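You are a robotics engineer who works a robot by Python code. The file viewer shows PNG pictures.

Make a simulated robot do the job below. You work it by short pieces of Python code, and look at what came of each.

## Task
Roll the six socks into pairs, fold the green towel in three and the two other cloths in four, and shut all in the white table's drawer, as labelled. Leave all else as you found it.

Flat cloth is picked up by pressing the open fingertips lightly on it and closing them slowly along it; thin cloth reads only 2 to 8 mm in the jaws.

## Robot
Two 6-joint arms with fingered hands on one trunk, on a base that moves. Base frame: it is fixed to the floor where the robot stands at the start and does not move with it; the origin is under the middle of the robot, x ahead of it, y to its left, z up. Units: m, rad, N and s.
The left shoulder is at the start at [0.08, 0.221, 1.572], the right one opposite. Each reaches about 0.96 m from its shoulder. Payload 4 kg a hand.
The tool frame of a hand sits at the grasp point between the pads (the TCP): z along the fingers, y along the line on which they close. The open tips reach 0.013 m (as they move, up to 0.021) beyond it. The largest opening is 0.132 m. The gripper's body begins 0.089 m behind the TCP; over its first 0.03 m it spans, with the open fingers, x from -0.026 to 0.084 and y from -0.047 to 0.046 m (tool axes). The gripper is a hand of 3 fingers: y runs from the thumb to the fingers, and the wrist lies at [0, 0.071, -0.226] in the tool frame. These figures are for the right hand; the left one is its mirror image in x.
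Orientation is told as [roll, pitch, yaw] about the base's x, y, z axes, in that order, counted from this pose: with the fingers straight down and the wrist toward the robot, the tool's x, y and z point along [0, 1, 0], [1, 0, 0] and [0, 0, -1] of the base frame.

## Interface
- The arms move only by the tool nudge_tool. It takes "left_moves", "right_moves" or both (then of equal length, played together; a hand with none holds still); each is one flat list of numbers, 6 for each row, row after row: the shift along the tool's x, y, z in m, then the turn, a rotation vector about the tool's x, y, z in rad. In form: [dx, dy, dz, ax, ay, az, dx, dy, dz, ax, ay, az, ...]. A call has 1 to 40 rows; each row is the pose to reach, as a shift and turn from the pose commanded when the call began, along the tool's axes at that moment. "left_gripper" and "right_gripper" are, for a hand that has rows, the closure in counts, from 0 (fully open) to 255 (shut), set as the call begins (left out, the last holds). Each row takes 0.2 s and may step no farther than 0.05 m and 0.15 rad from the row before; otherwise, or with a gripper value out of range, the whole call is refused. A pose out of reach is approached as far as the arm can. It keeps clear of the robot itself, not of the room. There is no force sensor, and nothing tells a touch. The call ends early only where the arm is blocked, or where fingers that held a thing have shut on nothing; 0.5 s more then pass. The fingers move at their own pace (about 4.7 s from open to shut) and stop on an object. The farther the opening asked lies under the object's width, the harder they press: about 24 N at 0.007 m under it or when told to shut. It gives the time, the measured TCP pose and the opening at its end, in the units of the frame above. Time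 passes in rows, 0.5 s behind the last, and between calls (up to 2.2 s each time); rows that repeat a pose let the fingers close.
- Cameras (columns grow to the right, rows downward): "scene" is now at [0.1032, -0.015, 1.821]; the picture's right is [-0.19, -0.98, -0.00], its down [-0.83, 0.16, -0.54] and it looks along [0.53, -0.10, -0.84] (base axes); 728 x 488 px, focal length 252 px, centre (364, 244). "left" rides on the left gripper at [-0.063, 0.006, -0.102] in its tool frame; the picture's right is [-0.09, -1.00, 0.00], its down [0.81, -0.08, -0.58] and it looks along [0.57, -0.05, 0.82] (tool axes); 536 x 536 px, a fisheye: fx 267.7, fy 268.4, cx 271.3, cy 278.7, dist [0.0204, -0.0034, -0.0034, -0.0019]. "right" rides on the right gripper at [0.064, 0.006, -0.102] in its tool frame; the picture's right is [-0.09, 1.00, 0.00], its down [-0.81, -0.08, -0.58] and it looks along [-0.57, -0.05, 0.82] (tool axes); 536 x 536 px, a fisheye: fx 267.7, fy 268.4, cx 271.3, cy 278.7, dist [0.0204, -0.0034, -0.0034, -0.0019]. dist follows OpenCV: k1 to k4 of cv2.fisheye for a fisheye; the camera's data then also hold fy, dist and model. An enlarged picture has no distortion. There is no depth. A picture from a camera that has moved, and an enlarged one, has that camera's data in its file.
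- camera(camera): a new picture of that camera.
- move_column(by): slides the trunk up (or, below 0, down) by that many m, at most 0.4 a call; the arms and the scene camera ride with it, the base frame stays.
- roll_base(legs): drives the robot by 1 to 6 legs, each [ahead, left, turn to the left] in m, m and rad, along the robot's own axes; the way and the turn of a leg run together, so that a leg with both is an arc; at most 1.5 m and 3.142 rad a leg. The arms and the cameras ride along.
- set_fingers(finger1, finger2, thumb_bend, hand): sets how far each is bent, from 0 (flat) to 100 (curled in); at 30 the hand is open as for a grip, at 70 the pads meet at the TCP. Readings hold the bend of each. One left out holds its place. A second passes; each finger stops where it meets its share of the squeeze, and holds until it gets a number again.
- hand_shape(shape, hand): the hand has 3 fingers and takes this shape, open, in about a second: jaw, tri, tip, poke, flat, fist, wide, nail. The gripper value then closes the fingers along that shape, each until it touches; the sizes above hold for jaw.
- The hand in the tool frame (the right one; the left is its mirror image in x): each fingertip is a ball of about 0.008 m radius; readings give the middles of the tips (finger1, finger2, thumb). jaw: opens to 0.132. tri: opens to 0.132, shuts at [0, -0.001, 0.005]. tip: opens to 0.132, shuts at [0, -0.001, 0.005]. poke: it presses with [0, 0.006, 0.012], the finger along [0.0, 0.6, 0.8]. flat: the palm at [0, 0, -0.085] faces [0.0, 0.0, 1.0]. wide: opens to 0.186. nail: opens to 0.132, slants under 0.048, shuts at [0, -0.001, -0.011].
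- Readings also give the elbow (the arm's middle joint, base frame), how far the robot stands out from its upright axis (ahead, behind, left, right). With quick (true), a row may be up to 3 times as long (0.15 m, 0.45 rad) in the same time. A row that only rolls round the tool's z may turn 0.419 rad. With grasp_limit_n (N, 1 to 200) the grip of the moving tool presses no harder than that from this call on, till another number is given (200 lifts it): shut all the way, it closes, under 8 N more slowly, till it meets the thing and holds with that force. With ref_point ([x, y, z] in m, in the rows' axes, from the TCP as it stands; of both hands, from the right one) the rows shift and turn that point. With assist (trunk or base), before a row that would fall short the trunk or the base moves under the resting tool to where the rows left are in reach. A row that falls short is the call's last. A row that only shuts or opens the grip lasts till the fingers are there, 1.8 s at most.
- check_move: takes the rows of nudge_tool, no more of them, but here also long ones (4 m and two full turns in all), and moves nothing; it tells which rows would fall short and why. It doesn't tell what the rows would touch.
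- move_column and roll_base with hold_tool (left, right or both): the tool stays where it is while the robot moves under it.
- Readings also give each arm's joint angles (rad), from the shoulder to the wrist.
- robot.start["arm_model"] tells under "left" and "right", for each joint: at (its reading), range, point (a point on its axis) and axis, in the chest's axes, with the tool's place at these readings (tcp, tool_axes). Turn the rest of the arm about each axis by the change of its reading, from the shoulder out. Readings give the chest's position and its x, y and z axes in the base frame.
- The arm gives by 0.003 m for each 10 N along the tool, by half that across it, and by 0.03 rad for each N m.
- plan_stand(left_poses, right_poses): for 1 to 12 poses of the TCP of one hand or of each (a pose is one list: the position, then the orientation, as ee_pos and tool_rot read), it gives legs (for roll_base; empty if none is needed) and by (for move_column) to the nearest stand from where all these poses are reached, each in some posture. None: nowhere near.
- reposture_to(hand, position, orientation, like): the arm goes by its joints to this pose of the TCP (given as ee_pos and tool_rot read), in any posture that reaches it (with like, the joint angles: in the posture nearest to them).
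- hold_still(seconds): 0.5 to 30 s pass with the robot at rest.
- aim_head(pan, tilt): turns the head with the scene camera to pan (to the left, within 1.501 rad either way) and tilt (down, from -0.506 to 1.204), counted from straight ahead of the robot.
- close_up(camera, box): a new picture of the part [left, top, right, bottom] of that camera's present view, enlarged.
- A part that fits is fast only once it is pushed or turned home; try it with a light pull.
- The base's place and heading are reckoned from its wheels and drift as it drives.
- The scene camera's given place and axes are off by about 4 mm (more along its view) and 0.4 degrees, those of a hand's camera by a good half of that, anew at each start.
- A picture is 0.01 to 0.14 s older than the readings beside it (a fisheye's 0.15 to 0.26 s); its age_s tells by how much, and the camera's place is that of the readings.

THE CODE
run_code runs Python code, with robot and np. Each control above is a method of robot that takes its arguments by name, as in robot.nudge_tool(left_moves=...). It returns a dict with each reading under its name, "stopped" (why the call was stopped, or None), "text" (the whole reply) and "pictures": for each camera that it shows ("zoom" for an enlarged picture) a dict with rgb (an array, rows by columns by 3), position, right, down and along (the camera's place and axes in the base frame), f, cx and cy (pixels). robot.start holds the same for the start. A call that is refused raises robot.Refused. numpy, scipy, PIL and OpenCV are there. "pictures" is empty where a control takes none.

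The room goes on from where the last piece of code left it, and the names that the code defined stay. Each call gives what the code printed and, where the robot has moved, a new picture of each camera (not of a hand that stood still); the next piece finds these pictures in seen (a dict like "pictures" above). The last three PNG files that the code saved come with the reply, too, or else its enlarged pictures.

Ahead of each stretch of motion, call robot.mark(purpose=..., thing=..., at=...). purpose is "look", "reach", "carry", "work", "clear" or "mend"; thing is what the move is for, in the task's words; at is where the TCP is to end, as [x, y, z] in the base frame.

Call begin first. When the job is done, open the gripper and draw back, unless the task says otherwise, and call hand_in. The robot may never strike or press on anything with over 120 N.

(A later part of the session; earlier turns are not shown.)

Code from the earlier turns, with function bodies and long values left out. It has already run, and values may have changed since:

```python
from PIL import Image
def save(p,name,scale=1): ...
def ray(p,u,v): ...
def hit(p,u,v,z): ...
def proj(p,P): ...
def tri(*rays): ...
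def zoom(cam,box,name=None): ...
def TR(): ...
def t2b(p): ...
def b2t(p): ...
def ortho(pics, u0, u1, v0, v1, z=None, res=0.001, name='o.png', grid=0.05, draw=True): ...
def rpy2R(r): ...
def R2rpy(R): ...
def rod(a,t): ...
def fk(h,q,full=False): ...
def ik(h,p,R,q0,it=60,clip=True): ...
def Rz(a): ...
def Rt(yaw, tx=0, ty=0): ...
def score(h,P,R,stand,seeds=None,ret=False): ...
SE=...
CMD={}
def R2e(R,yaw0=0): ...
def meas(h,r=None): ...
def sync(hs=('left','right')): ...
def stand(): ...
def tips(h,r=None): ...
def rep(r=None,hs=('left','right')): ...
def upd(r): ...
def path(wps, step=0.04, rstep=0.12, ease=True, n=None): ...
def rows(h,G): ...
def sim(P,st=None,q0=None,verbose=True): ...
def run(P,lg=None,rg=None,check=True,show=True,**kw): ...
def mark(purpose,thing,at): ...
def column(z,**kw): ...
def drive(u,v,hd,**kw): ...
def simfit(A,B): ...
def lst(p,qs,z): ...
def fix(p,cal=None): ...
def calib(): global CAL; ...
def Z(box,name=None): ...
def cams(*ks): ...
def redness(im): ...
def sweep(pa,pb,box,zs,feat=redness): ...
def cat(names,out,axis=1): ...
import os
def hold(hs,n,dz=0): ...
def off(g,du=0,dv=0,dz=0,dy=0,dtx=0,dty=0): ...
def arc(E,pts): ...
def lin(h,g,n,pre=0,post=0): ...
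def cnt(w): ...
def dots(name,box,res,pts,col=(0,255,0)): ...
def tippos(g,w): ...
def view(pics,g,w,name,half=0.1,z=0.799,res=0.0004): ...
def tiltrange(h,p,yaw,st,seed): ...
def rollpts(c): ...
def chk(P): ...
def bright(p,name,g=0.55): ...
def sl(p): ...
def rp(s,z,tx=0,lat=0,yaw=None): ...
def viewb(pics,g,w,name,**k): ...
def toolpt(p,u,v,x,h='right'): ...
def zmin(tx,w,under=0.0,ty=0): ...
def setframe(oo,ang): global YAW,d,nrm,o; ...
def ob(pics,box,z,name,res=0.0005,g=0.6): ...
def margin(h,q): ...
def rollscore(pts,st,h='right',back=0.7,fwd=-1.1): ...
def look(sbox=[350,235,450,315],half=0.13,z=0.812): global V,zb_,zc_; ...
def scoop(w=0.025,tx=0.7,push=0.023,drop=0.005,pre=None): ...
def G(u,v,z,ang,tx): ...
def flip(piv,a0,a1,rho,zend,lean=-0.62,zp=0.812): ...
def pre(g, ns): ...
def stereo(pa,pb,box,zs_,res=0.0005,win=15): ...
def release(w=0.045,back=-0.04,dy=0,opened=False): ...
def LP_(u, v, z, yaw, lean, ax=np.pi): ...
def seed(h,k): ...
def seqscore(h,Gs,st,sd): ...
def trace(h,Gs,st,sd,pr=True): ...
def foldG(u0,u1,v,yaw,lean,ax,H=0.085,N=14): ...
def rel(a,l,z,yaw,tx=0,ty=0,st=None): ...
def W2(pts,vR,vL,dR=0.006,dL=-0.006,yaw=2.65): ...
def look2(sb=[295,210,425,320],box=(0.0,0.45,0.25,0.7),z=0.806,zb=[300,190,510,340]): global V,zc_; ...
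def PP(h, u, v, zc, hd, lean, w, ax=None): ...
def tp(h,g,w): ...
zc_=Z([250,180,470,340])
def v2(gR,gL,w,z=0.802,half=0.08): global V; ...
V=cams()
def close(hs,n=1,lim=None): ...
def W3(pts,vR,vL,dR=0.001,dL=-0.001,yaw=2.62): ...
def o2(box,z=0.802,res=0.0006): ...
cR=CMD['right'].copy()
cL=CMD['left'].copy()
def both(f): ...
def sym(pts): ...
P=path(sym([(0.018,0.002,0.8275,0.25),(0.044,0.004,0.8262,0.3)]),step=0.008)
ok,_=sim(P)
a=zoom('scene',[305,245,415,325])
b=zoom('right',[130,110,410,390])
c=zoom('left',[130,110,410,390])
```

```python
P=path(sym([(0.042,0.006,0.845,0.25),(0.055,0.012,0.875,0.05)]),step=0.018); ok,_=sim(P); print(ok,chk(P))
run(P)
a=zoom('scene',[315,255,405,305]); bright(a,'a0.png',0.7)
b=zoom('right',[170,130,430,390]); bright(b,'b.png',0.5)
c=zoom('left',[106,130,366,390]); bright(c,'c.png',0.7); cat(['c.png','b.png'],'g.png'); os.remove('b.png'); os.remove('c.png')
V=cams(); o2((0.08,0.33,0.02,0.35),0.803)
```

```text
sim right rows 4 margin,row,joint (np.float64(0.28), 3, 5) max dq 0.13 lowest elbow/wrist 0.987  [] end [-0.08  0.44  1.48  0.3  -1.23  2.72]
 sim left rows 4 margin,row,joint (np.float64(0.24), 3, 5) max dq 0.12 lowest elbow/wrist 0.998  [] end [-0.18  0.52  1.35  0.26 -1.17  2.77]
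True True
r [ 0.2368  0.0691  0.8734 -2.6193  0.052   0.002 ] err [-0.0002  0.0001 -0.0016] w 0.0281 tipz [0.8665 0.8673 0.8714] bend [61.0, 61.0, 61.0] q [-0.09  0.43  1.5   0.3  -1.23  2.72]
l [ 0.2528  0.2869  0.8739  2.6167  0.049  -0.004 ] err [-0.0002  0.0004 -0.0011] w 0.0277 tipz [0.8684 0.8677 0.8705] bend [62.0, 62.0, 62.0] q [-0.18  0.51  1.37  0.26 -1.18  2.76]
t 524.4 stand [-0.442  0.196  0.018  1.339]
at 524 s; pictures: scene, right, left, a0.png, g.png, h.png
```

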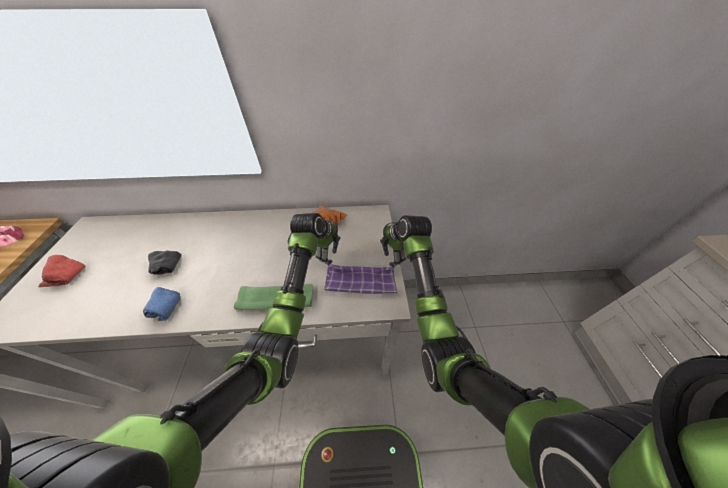

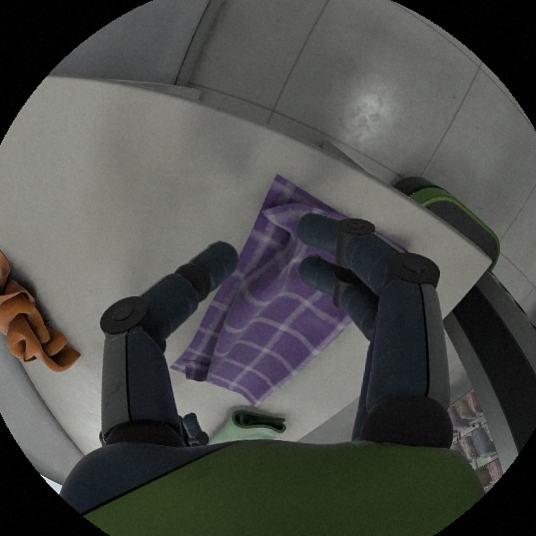

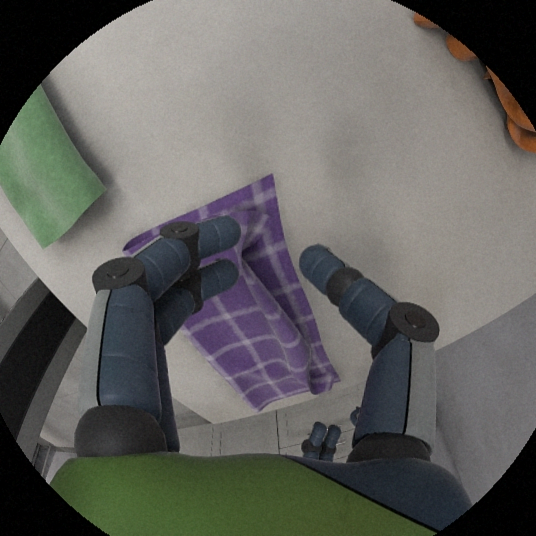

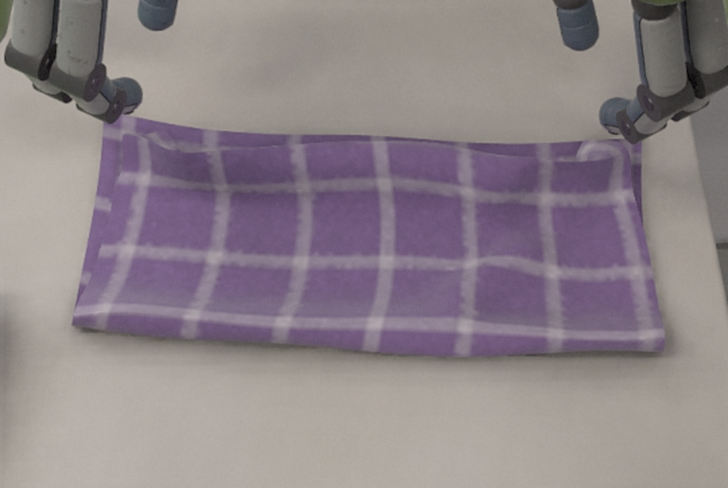

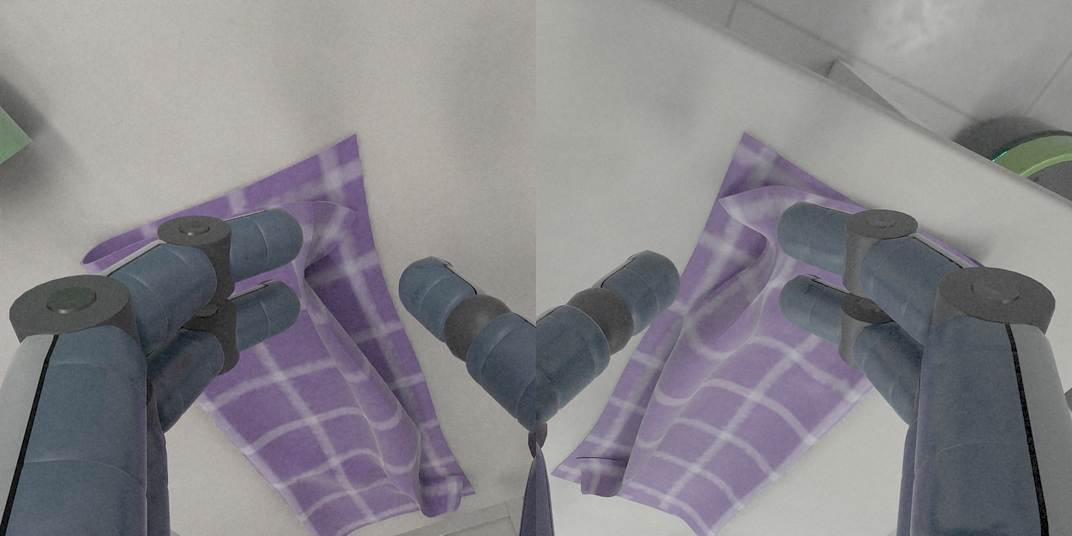

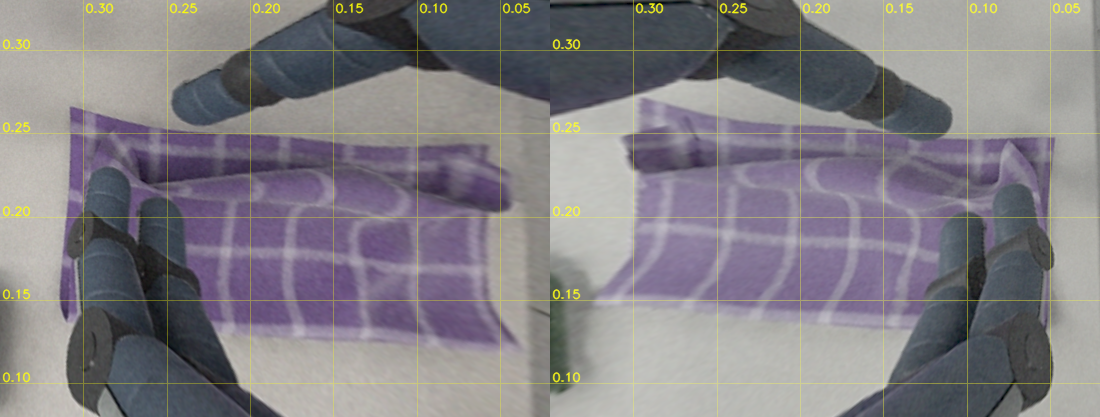

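```python
gR=np.array([0.135,0.086,0.8146,-2.7,0.04,0]); gL=np.array([0.150,0.276,0.8146,2.68,0.04,0])
P=path({'right':[off(gR,0.03,-0.004,0.055),off(gR,dz=0.03)],'left':[off(gL,0.03,0.004,0.055),off(gL,dz=0.03)]},step=0.03); ok,_=sim(P); print(ok,chk(P))
mark('mend','purple cloth: take it by the fold',gR)
run(P)
v2(gR,gL,0.028,z=0.805)
zc_=Z([300,240,430,330]); ob(zc_,(0.05,0.35,0.0,0.36),0.805,'o.png',0.0005,0.7)
```

```text
sim right rows 5 margin,row,joint (np.float64(0.12), 4, 5) max dq 0.10 lowest elbow/wrist 0.976  [] end [-0.16  0.16  1.79  0.19 -1.24  2.88]
 sim left rows 5 margin,row,joint (np.float64(0.09), 3, 5) max dq 0.11 lowest elbow/wrist 0.984  [] end [-0.25  0.24  1.69  0.16 -1.21  2.91]
True True
r [ 0.135   0.0864  0.8429 -2.6993  0.044  -0.004 ] err [-0.      0.0004 -0.0017] w 0.0281 tipz [0.8361 0.837  0.8408] bend [61.0, 61.0, 61.0] q [-0.16  0.15  1.8   0.19 -1.23  2.88]
l [0.1502 0.2765 0.8434 2.6777 0.04   0.002 ] err [ 0.0002  0.0005 -0.0012] w 0.0277 tipz [0.838  0.8374 0.8398] bend [62.0, 62.0, 62.0] q [-0.25  0.23  1.7   0.17 -1.21  2.91]
t 526.0 stand [-0.442  0.196  0.018  1.339]
Traceback (most recent call last):
  File "code156", line 5, in <module>
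    v2(gR,gL,0.028,z=0.805)
    ~~^^^^^^^^^^^^^^^^^^^^^
  File "code142", line 7, in v2
    V=cams(); viewb(V['right'],gR,w,'r.png',z=z,half=half,res=half/266); view(V['left'],gL,w,'l.png',z=z,half=half,res=half/266); cat(['l.png','r.png'],'h.png'); os.remove('l.png'); os.remove('r.png')
                                                                                                                                  ~~~^^^^^^^^^^^^^^^^^^^^^^^^^^^
  File "code24", line 15, in cat
    Image.fromarray(np.concatenate([np.array(Image.open(n)) for n in names],axis)).save(out)
                    ~~~~~~~~~~~~~~^^^^^^^^^^^^^^^^^^^^^^^^^^^^^^^^^^^^^^^^^^^^^^^
ValueError: all the input array dimensions except for the concatenation axis must match exactly, but along dimension 0, the array at index 0 has size 532 and the array at index 1 has size 533
at 526 s; pictures: scene, right, left, r.png, l.png
```

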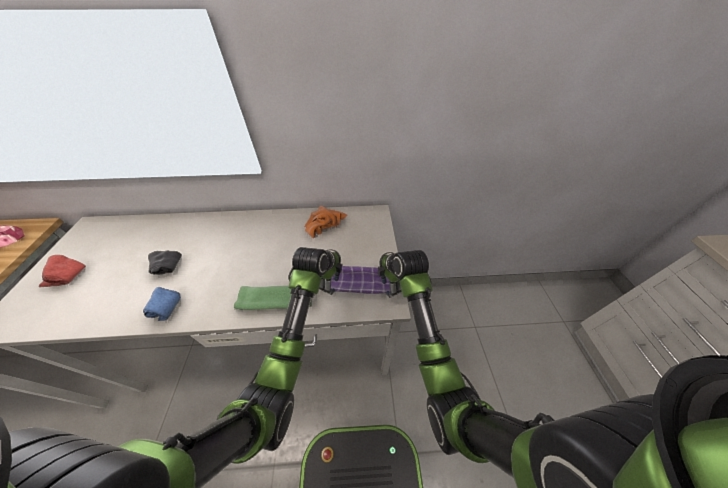

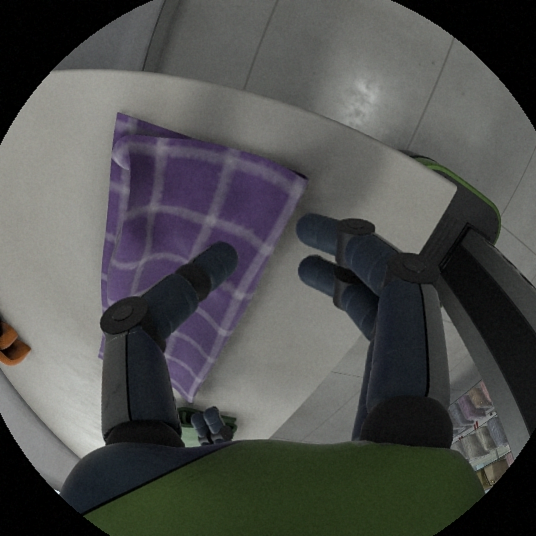

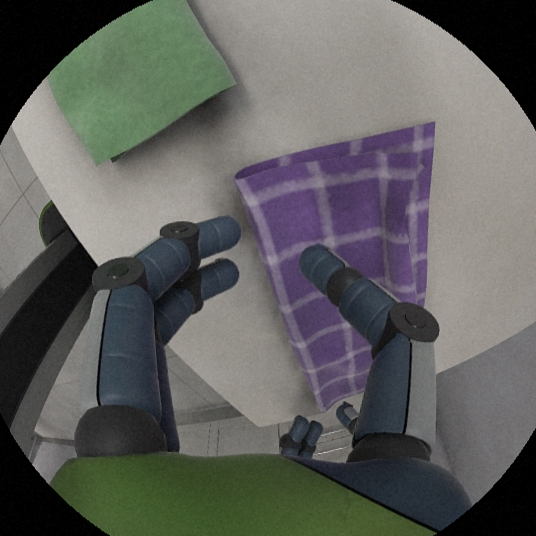

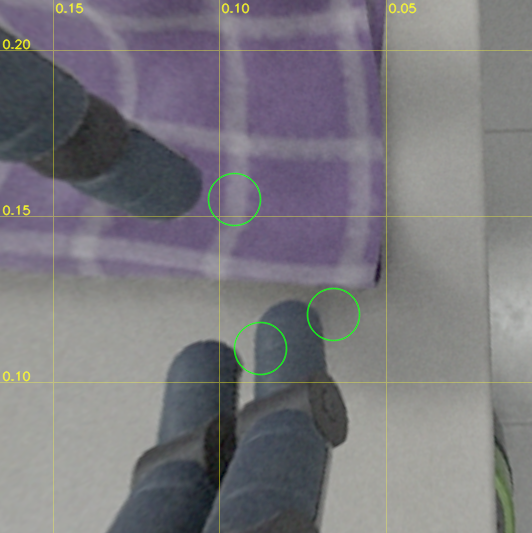

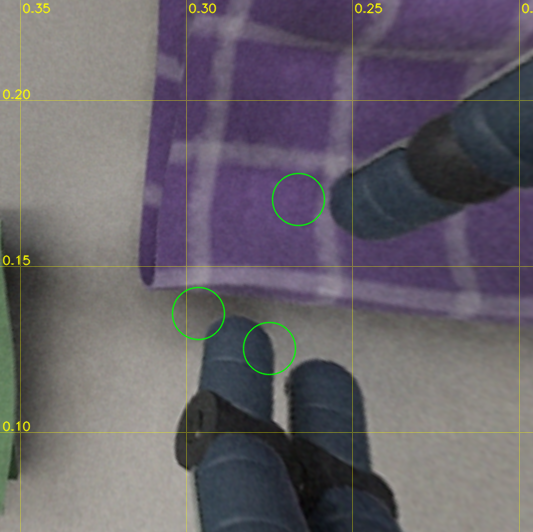

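```python
def cat(names,out,axis=1):
    ims=[np.array(Image.open(n)) for n in names]; k=min(i.shape[1-axis] for i in ims)
    Image.fromarray(np.concatenate([i[:k] if axis==1 else i[:,:k] for i in ims],axis)).save(out)
CMD['right'][2]-=0.0017; CMD['left'][2]-=0.0012
gR=np.array([0.139,0.088,0.8144,-2.7,0.03,0]); gL=np.array([0.152,0.275,0.8144,2.68,0.03,0])
P=path({'right':[off(gR,-0.003,0,0.008),gR],'left':[off(gL,-0.003,0,0.008),gL]},step=0.01)
run(P)
if close(['left','right'],lim=7):
    P=path({'right':[off(gR,0.002,0,0.015),off(gR,0.02,0,0.05)],'left':[off(gL,0.001,0,0.015),off(gL,0.015,0,0.05)]},step=0.015)
    run(P,grasp_limit_n=12)
look2(sb=[305,235,415,315],box=(0.0,0.45,-0.02,0.43),z=0.802,zb=[250,180,470,340]); os.remove('o.png')
```

```text
r [ 0.1383  0.0882  0.8154 -2.6993  0.03    0.    ] err [-0.0007  0.0002  0.001 ] w 0.0281 tipz [0.8089 0.8098 0.8129] bend [61.0, 61.0, 61.0] q [-0.17  0.16  1.72  0.18 -1.16  2.88]
l [ 0.1519  0.2752  0.8148  2.6767  0.028  -0.002 ] err [-0.0001  0.0002  0.0004] w 0.0277 tipz [0.8097 0.8091 0.8109] bend [62.0, 62.0, 61.0] q [-0.25  0.23  1.62  0.17 -1.14  2.9 ]
t 527.1 stand [-0.442  0.196  0.018  1.339]
l [0.1526 0.2744 0.8162 2.6767 0.031  0.    ] err [ 0.0006 -0.0006  0.0018] w 0.0 tipz [0.8106 0.8106 0.8117] bend [71.0, 71.0, 70.0] q [-0.25  0.23  1.62  0.17 -1.14  2.9 ]
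r [ 0.1394  0.0891  0.8161 -2.6973  0.035   0.    ] err [0.0004 0.0011 0.0017] w 0.0 tipz [0.8105 0.811  0.8109] bend [71.0, 71.0, 70.0] q [-0.17  0.16  1.72  0.18 -1.16  2.88]
t 529.3 stand [-0.442  0.196  0.018  1.339]
r [ 0.158   0.0883  0.8642 -2.6993  0.03    0.    ] err [-0.001   0.0003 -0.0002] w 0.0 tipz [0.8586 0.8593 0.8608] bend [71.0, 71.0, 70.0] q [-0.16  0.24  1.76  0.18 -1.28  2.89]
l [ 0.1666  0.2751  0.8643  2.6787  0.028  -0.002 ] err [-0.0004  0.0001 -0.0001] w 0.0 tipz [0.8583 0.8586 0.8597] bend [71.0, 71.0, 70.0] q [-0.24  0.29  1.68  0.16 -1.26  2.91]
t 530.9 stand [-0.442  0.196  0.018  1.339]
at 533 s; pictures: scene, right, left, a.png, h.png
```

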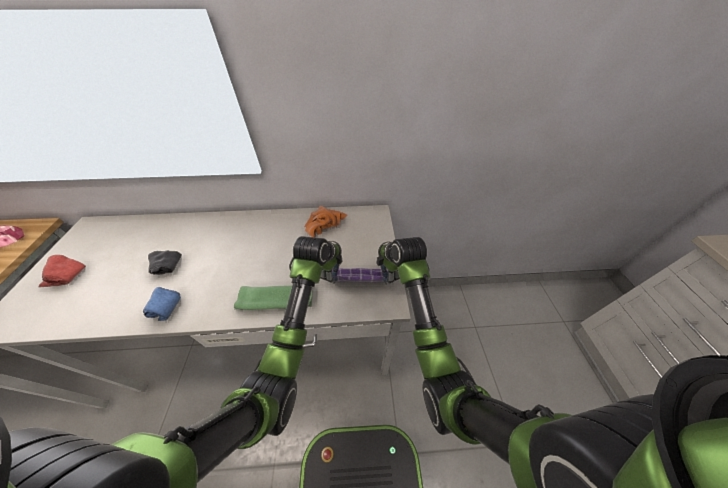

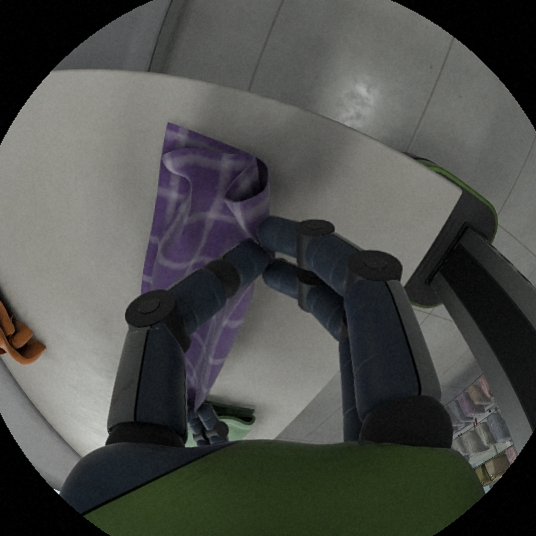

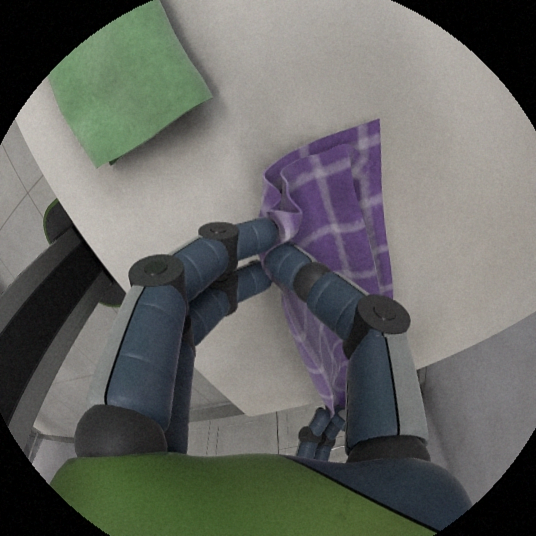

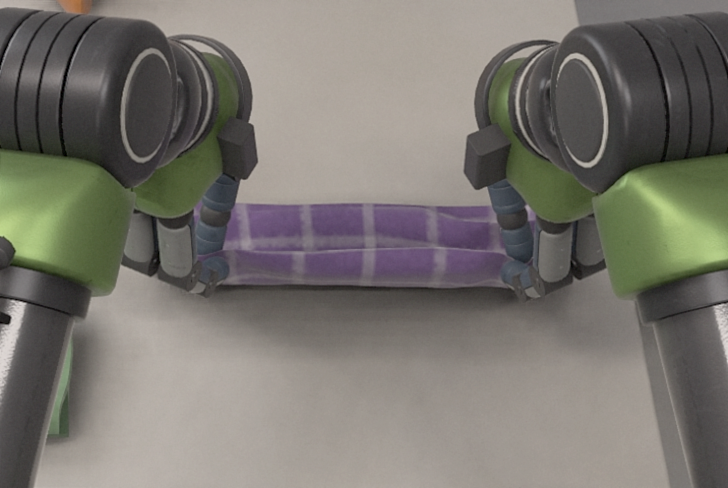

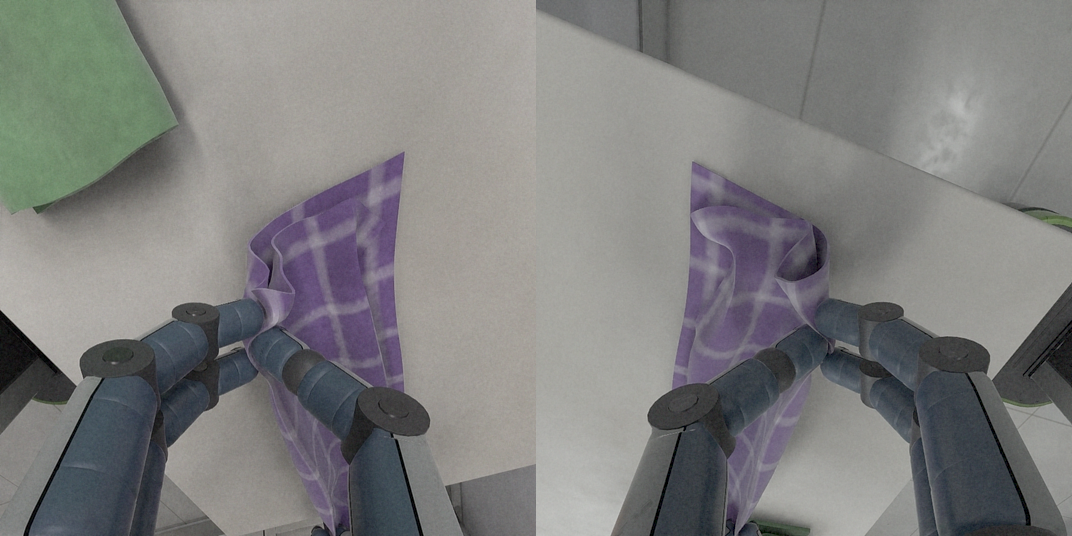

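```python
P=path(W3([(0.21,0.915,0.03),(0.28,0.955,0.05),(0.33,0.962,0.1)],0.092,0.280,-0.001,0.001,2.66),step=0.022); ok,_=sim(P); print(ok,chk(P))
mark('work','fold the purple cloth in half',(0.2,0.092,0.83))
run(P)
look2(sb=[300,190,420,290],box=(0.0,0.45,-0.02,0.43),z=0.802,zb=[250,180,470,340]); os.remove('o.png')
```

```text
sim right rows 11 margin,row,joint (np.float64(0.12), 0, 5) max dq 0.08 lowest elbow/wrist 0.989  [] end [-0.1   0.73  1.22  0.27 -1.2   2.78]
 sim left rows 11 margin,row,joint (np.float64(0.1), 0, 5) max dq 0.08 lowest elbow/wrist 0.996  [] end [-0.17  0.77  1.15  0.25 -1.16  2.8 ]
True True
r [ 0.3291  0.0921  0.9625 -2.6593  0.1     0.002 ] err [0.0001 0.0001 0.0005] w 0.0 tipz [0.9567 0.9573 0.9597] bend [71.0, 72.0, 70.0] q [-0.11  0.72  1.25  0.27 -1.22  2.79]
l [ 0.3314  0.2805  0.962   2.6607  0.1    -0.002 ] err [0.0004 0.0005 0.    ] w 0.0 tipz [0.9556 0.956  0.958 ] bend [71.0, 71.0, 70.0] q [-0.17  0.76  1.18  0.25 -1.18  2.81]
t 538.7 stand [-0.442  0.196  0.018  1.339]
at 541 s; pictures: scene, right, left, a.png, h.png
```

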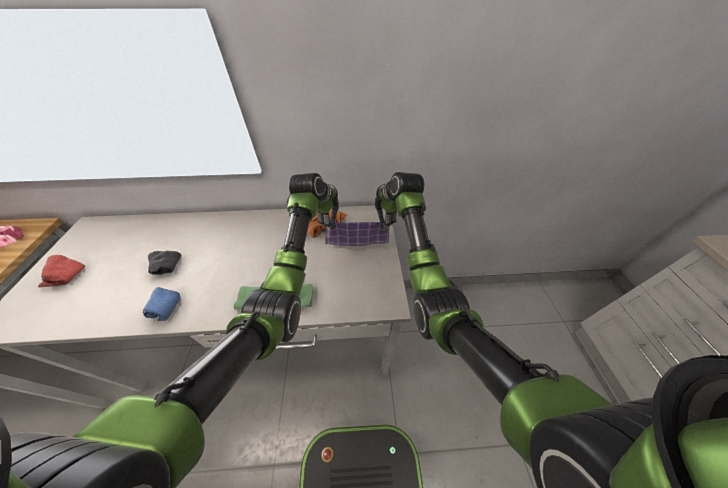

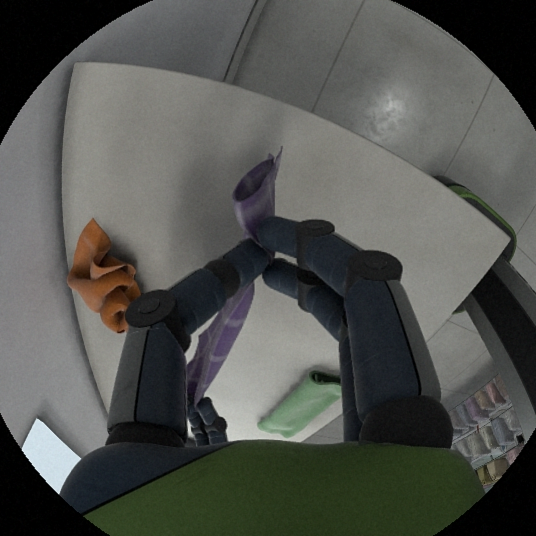

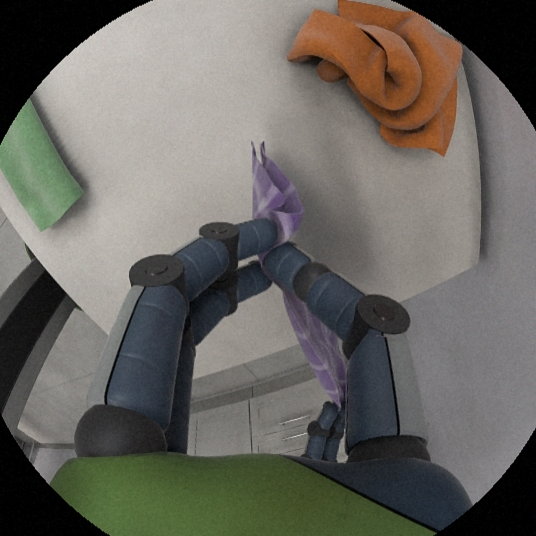

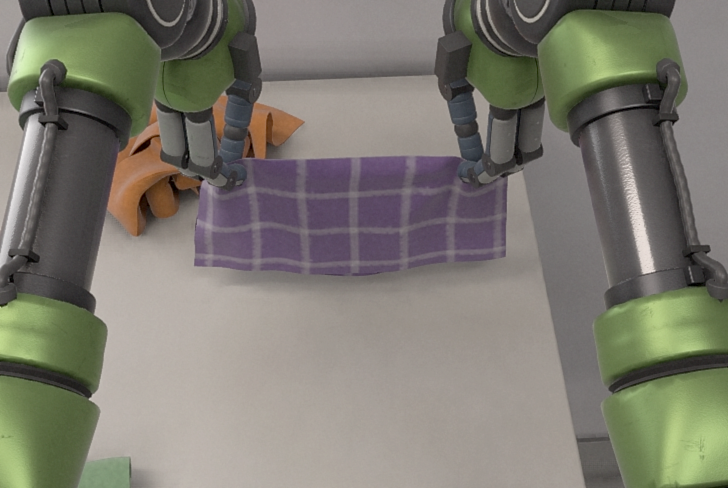

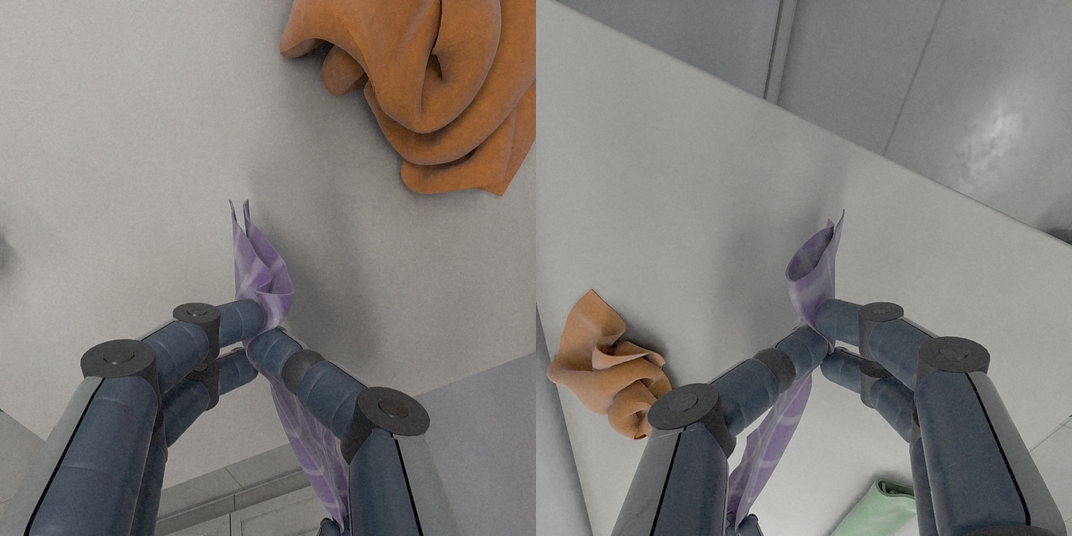

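```python
def PT(h,u,v,zc,w,lean,roll=0.0):
    # closing line along v; lean toward the robot (+) about that line; then roll about u (wrist toward +v for roll>0)
    g=PP(h,u,v,zc,-np.pi/2 if h=='right' else np.pi/2,lean,w,ax=np.pi)
    if roll:
        Rr=rod(np.array([-1.,0,0]),roll); c=np.array([u,v,zc]); g=np.r_[c+Rr@(g[:3]-c),R2e(Rr@Rt(*g[3:]),g[3])]
    return g
st=stand()
for near,far in(('left','right'),('right','left')):
  for hu in(0.16,0.2):
    for sg in(1,-1):
        res=[]
        for h,uu,ln in((near,hu+0.022,0.65),(far,hu+0.105,0.05)):
            Gs=[PT(h,uu,0.185+sg*dv,z,0.03,ln,sg*rl) for dv,z,rl in((0,0.81,0),(0,0.88,0),(-0.03,0.955,0),(0.02,0.90,0.25),(0.07,0.85,0.5),(0.11,0.822,0.7))]
            T=trace(h,Gs,st,SE['out'],pr=False); res.append((h,T[:,7].round(2).tolist(),float(T[:,6].max().round(3))))
        print(hu,sg,res)
```

```text
0.16 1 [('left', [0.65, 0.67, 0.53, 0.63, 0.56, 0.58], 0.0), ('right', [0.34, 0.4, 0.2, 0.41, -0.19, -0.19], 0.086)]
0.16 -1 [('left', [0.65, 0.67, 0.46, 0.54, 0.63, 0.73], 0.0), ('right', [0.34, 0.4, 0.29, 0.33, 0.35, 0.22], 0.032)]
0.2 1 [('left', [0.75, 0.7, 0.56, 0.71, 0.67, 0.67], 0.0), ('right', [0.46, -0.04, -0.26, 0.46, 0.46, 0.46], 0.122)]
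0.2 -1 [('left', [0.75, 0.7, 0.49, 0.58, 0.7, 0.54], 0.0), ('right', [0.46, -0.04, -0.06, 0.07, 0.07, 0.07], 0.07)]
0.16 1 [('right', [0.6, 0.64, 0.42, 0.51, 0.6, 0.67], 0.0), ('left', [-0.04, -0.24, -0.38, -0.39, 0.09, 0.09], 0.041)]
0.16 -1 [('right', [0.6, 0.64, 0.49, 0.59, 0.54, 0.57], 0.0), ('left', [-0.04, -0.24, -0.52, 0.06, 0.06, 0.06], 0.116)]
0.2 1 [('right', [0.71, 0.66, 0.45, 0.55, 0.66, 0.77], 0.0), ('left', [0.57, 0.36, 0.23, 0.12, 0.12, 0.12], 0.073)]
0.2 -1 [('right', [0.71, 0.66, 0.52, 0.67, 0.65, 0.61], 0.0), ('left', [0.57, 0.36, 0.4, 0.4, 0.4, 0.4], 0.143)]
at 541 s; pictures: none, as the robot has not moved
```

```python
for us in(-0.34,-0.38,-0.442):
 for cz in(1.339,):
  for hu in(0.12,0.17):
    for near,far in(('left','right'),('right','left')):
      for sg in(1,-1):
        res=[]
        for h,uu,ln in((near,hu+0.022,0.7),(far,hu+0.105,0.1)):
            Gs=[PT(h,uu,0.185+sg*dv,z,0.03,ln,sg*rl) for dv,z,rl in((0,0.81,0),(0,0.88,0),(-0.03,0.955,0),(0.02,0.90,0.25),(0.07,0.85,0.45),(0.10,0.822,0.6))]
            T=trace(h,Gs,(us,0.196,0.018,cz),SE['out'],pr=False); res.append((h[0],float(T[:,7].min().round(2)),float(T[:,6].max().round(3))))
        print(us,cz,hu,sg,res)
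```

```text
-0.34 1.339 0.12 1 [('l', 0.16, 0.0), ('r', 0.02, 0.0)]
-0.34 1.339 0.12 -1 [('l', 0.27, 0.0), ('r', 0.1, 0.0)]
-0.34 1.339 0.12 1 [('r', 0.22, 0.0), ('l', 0.14, 0.0)]
-0.34 1.339 0.12 -1 [('r', 0.13, 0.0), ('l', 0.06, 0.0)]
-0.34 1.339 0.17 1 [('l', 0.29, 0.0), ('r', 0.06, 0.0)]
-0.34 1.339 0.17 -1 [('l', 0.4, 0.0), ('r', 0.15, 0.0)]
-0.34 1.339 0.17 1 [('r', 0.35, 0.0), ('l', 0.19, 0.0)]
-0.34 1.339 0.17 -1 [('r', 0.27, 0.0), ('l', -0.04, 0.02)]
-0.38 1.339 0.12 1 [('l', 0.26, 0.0), ('r', 0.05, 0.0)]
-0.38 1.339 0.12 -1 [('l', 0.38, 0.0), ('r', 0.13, 0.0)]
-0.38 1.339 0.12 1 [('r', 0.33, 0.0), ('l', 0.18, 0.0)]
-0.38 1.339 0.12 -1 [('r', 0.24, 0.0), ('l', 0.1, 0.016)]
-0.38 1.339 0.17 1 [('l', 0.4, 0.0), ('r', -0.18, 0.026)]
-0.38 1.339 0.17 -1 [('l', 0.48, 0.0), ('r', 0.2, 0.0)]
-0.38 1.339 0.17 1 [('r', 0.45, 0.0), ('l', 0.25, 0.0)]
-0.38 1.339 0.17 -1 [('r', 0.38, 0.0), ('l', 0.16, 0.049)]
-0.442 1.339 0.12 1 [('l', 0.43, 0.0), ('r', 0.13, 0.036)]
-0.442 1.339 0.12 -1 [('l', 0.49, 0.0), ('r', 0.22, 0.0)]
-0.442 1.339 0.12 1 [('r', 0.45, 0.0), ('l', 0.27, 0.0)]
-0.442 1.339 0.12 -1 [('r', 0.41, 0.0), ('l', 0.18, 0.06)]
-0.442 1.339 0.17 1 [('l', 0.56, 0.0), ('r', -0.16, 0.071)]
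-0.442 1.339 0.17 -1 [('l', 0.51, 0.0), ('r', -0.04, 0.019)]
-0.442 1.339 0.17 1 [('r', 0.48, 0.0), ('l', -0.4, 0.022)]
-0.442 1.339 0.17 -1 [('r', 0.54, 0.0), ('l', -0.53, 0.095)]
at 541 s; pictures: none, as the robot has not moved
```

```python
P=path(W3([(0.295,0.955,0.12),(0.262,0.928,0.2),(0.222,0.895,0.35),(0.175,0.857,0.55),(0.137,0.831,0.72),(0.118,0.8255,0.78)],0.090,0.282,0,0,2.66),step=0.016); ok,_=sim(P); print(ok,chk(P))
mark('work','fold the purple cloth in half',(0.118,0.09,0.826))
run(P)
a=zoom('scene',[305,250,415,330]); bright(a,'a0.png',0.7)
cR=CMD['right'].copy(); cL=CMD['left'].copy()
mark('clear','purple cloth',off(cR,-0.03,0,0.06))
run(path(sym([(-0.003,0.001,0.829,0.7)]),n=4),lg=cnt(0.024),rg=cnt(0.024),show=False,grasp_limit_n=200)
P=path(sym([(-0.016,0.003,0.828,0.45),(-0.034,0.005,0.829,0.25),(-0.038,0.01,0.86,0.2),(-0.015,0.02,0.90,0.2)]),step=0.012,rstep=0.12); ok,_=sim(P); print(ok,chk(P))
run(P)
a=zoom('scene',[305,250,415,330]); bright(a,'a.png',0.7)
V=cams(); o2((0.05,0.32,0.02,0.35),0.803)
```

```text
sim right rows 18 margin,row,joint (np.float64(0.19), 17, 1) max dq 0.19 lowest elbow/wrist 0.938  [] end [-0.04 -0.24  1.83  1.3  -0.43  1.83]
 sim left rows 18 margin,row,joint (np.float64(0.17), 2, 5) max dq 0.20 lowest elbow/wrist 0.938  [] end [-0.14 -0.21  1.81  1.24 -0.37  1.89]
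True True
r [ 0.1181  0.0904  0.8247 -2.6593  0.782  -0.    ] err [ 0.0001  0.0004 -0.0008] w 0.0 tipz [0.8186 0.8185 0.8278] bend [71.0, 72.0, 70.0] q [-0.05 -0.24  1.83  1.31 -0.43  1.82]
l [ 0.1184  0.2824  0.8248  2.6557  0.78   -0.007 ] err [ 0.0004  0.0004 -0.0007] w 0.0 tipz [0.8166 0.8177 0.8265] bend [71.0, 71.0, 70.0] q [-0.14 -0.21  1.81  1.25 -0.38  1.88]
t 548.3 stand [-0.442  0.196  0.018  1.339]
 sim right rows 12 margin,row,joint (np.float64(0.19), 9, 5) max dq 0.22 lowest elbow/wrist 0.963  [] end [-0.1   0.03  2.07  0.3  -1.25  2.81]
 sim left rows 12 margin,row,joint (np.float64(0.14), 6, 5) max dq 0.21 lowest elbow/wrist 0.962  [] end [-0.18  0.06  2.04  0.26 -1.24  2.85]
True True
r [ 0.102   0.0703  0.8993 -2.6613  0.208  -0.002 ] err [-0.001   0.0003 -0.0007] w 0.0251 tipz [0.8896 0.8907 0.899 ] bend [63.0, 63.0, 62.0] q [-0.1   0.02  2.08  0.3  -1.24  2.81]
l [0.1029 0.3021 0.8998 2.6627 0.204  0.002 ] err [-0.0001  0.0001 -0.0002] w 0.0232 tipz [0.8904 0.8909 0.9001] bend [63.0, 63.0, 63.0] q [-0.18  0.05  2.05  0.26 -1.23  2.85]
t 552.9 stand [-0.442  0.196  0.018  1.339]
at 553 s; pictures: scene, right, left, a0.png, a.png, h.png
```

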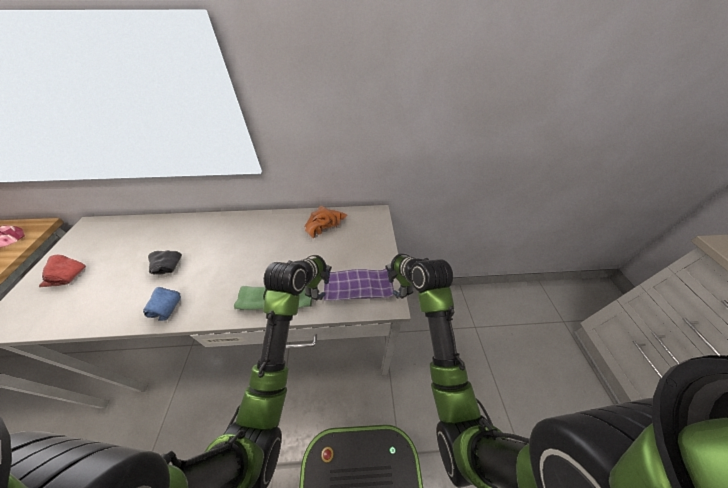

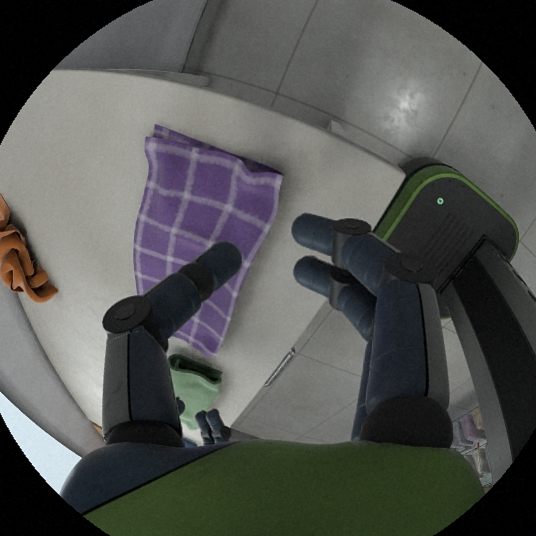

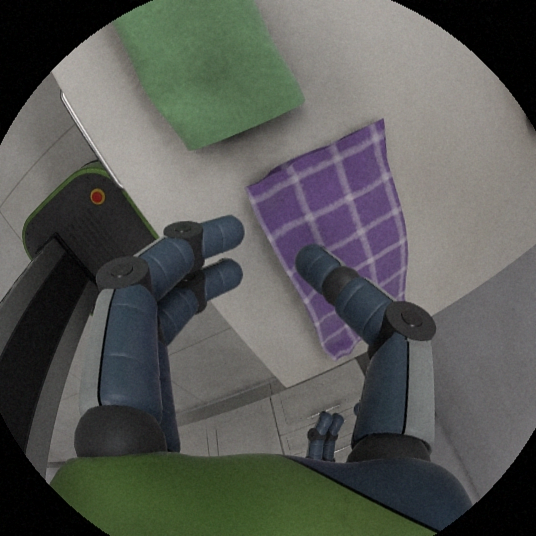

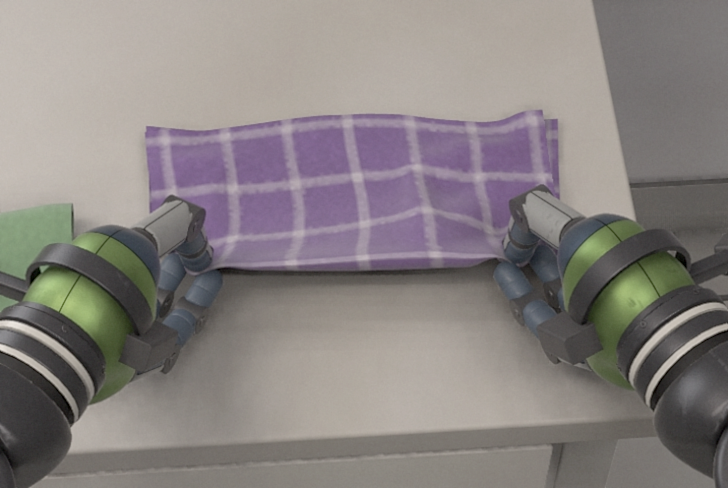

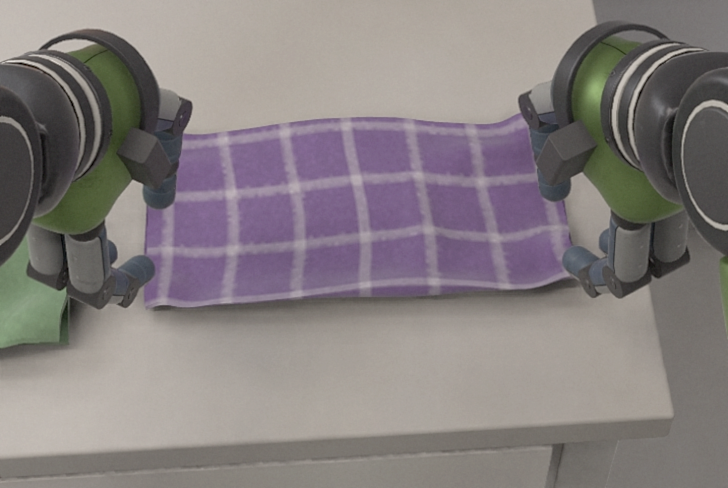

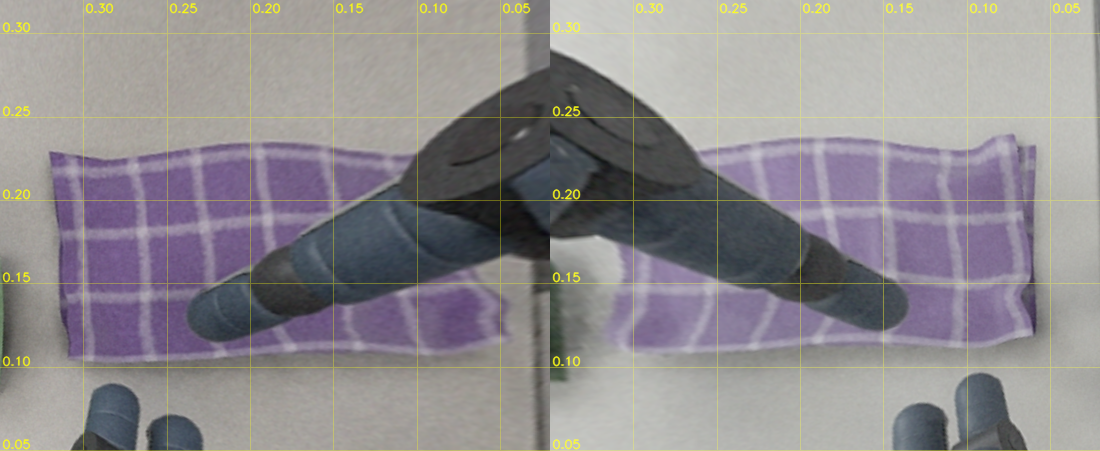

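```python
def Q(h,u,v,z,lean=0,roll=0,dy=0):
    yaw=(-np.pi/2 if h=='right' else np.pi/2)+dy
    R=rod(np.array([-1.,0,0]),roll)@rod(np.array([0,-1.,0]),lean)@Rt(yaw)
    return np.r_[u,v,z,R2e(R,yaw)]
print(Rt(*Q('left',0,0,0,0.6,-0.3)[3:])[:,2])
st=stand()
for h,uu,ln in(('left',0.132,0),('left',0.132,0.6),('right',0.215,0)):
    Gs=[Q(h,uu,v,z,ln,rl) for v,z,rl in((0.19,0.815,0),(0.19,0.88,0),(0.235,0.955,0),(0.18,0.90,-0.25),(0.125,0.85,-0.45),(0.09,0.828,-0.6))]
    T=trace(h,Gs,st,SE['out'],pr=False); print(h,ln,T[:,7].round(2),T[:,6].round(3))
def chk2(L,R_):
    t=robot.check_move(left_moves=rows('left',L),right_moves=rows('right',R_))['text']; return t[:420] if 'short' in t else 'ok'
for ln in(0.3,0.45,0.6,0.75):
    print(ln,chk2([Q('left',0.132,0.25,0.86,ln),Q('left',0.132,0.187,0.823,ln),Q('left',0.132,0.187,0.823,ln)],[Q('right',0.215,0.05,0.88),Q('right',0.215,0.1,0.85),Q('right',0.215,0.191,0.815)]))
```

```text
[ 0.5646  0.2439 -0.7885]
left 0 [0.47 0.34 0.13 0.24 0.4  0.56] [0. 0. 0. 0. 0. 0.]
left 0.6 [0.5  0.53 0.52 0.62 0.72 0.74] [0. 0. 0. 0. 0. 0.]
right 0 [0.54 0.4  0.32 0.39 0.39 0.35] [0. 0. 0. 0. 0. 0.]
0.3 ok
0.45 ok
0.6 ok
0.75 ok
at 553 s; pictures: scene
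```

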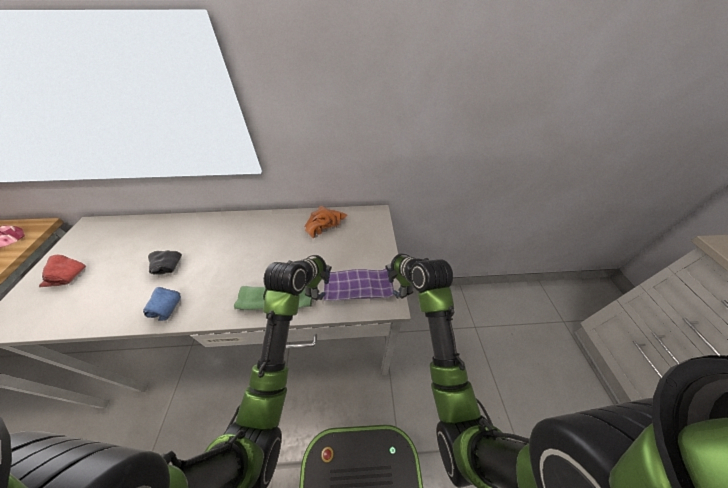

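```python
print(chk2([Q('left',0.132,0.187,0.86,0)],[Q('right',0.14,0.18,0.86)]))
gL=Q('left',0.1325,0.187,0.8146,0,0,0.03); gL[4]=-0.02
RW=Q('right',0.215,0.02,0.875,0,0,0.03)
P=path({'left':[0.5*CMD['left']+0.5*off(gL,dz=0.06),off(gL,dz=0.022)],'right':[0.5*CMD['right']+0.5*RW,RW]},step=0.025,rstep=0.14); ok,_=sim(P); print(ok,chk(P))
mark('reach','purple cloth: centre line',gL)
run(P,lg=cnt(0.032),rg=cnt(0.032))
V=cams(); view(V['left'],gL,0.032,'l.png',z=0.803,half=0.15,res=0.0005)
zc_=Z([300,240,430,330]); ob(zc_,(0.05,0.35,0.0,0.36),0.803,'o.png',0.0005,0.7)
```

```text
left hand would fall short: row 1 (row 1: the arm would meet the other arm; short by 0.005 m and 0.035 rad; another posture of the arm reaches the last pose; with assist the robot looks for a place from which the rows are in reach)
left fingertips at the last pose, as now bent (base frame): [[0.792, -0.554, 0.854], [0.769, -0.548, 0.855], [0.77, -0.591, 0.856]]
right fingertips at the last pose, as now bent (base fra
 sim left rows 10 margin,row,joint (np.float64(0.21), 0, 5) max dq 0.10 lowest elbow/wrist 0.969  [] end [-0.34  0.41  1.42  0.63 -1.57  2.  ]
 sim right rows 10 margin,row,joint (np.float64(0.19), 9, 4) max dq 0.14 lowest elbow/wrist 0.968  [] end [ 0.06  0.58  1.25  0.72 -1.82  1.69]
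True True
l [ 0.1322  0.1873  0.836   1.5997 -0.024   0.004 ] err [-0.0003  0.0003 -0.0006] w 0.0308 tipz [0.8304 0.832  0.8319] bend [60.0, 60.0, 61.0] q [-0.34  0.4   1.44  0.63 -1.58  2.01]
r [ 0.2148  0.0199  0.8748 -1.5383  0.003   0.    ] err [-0.0002 -0.0001 -0.0002] w 0.0321 tipz [0.8699 0.8703 0.8708] bend [60.0, 61.0, 60.0] q [ 0.06  0.57  1.28  0.73 -1.83  1.7 ]
t 555.6 stand [-0.442  0.196  0.018  1.339]
at 556 s; pictures: scene, right, left, l.png, o.png
```

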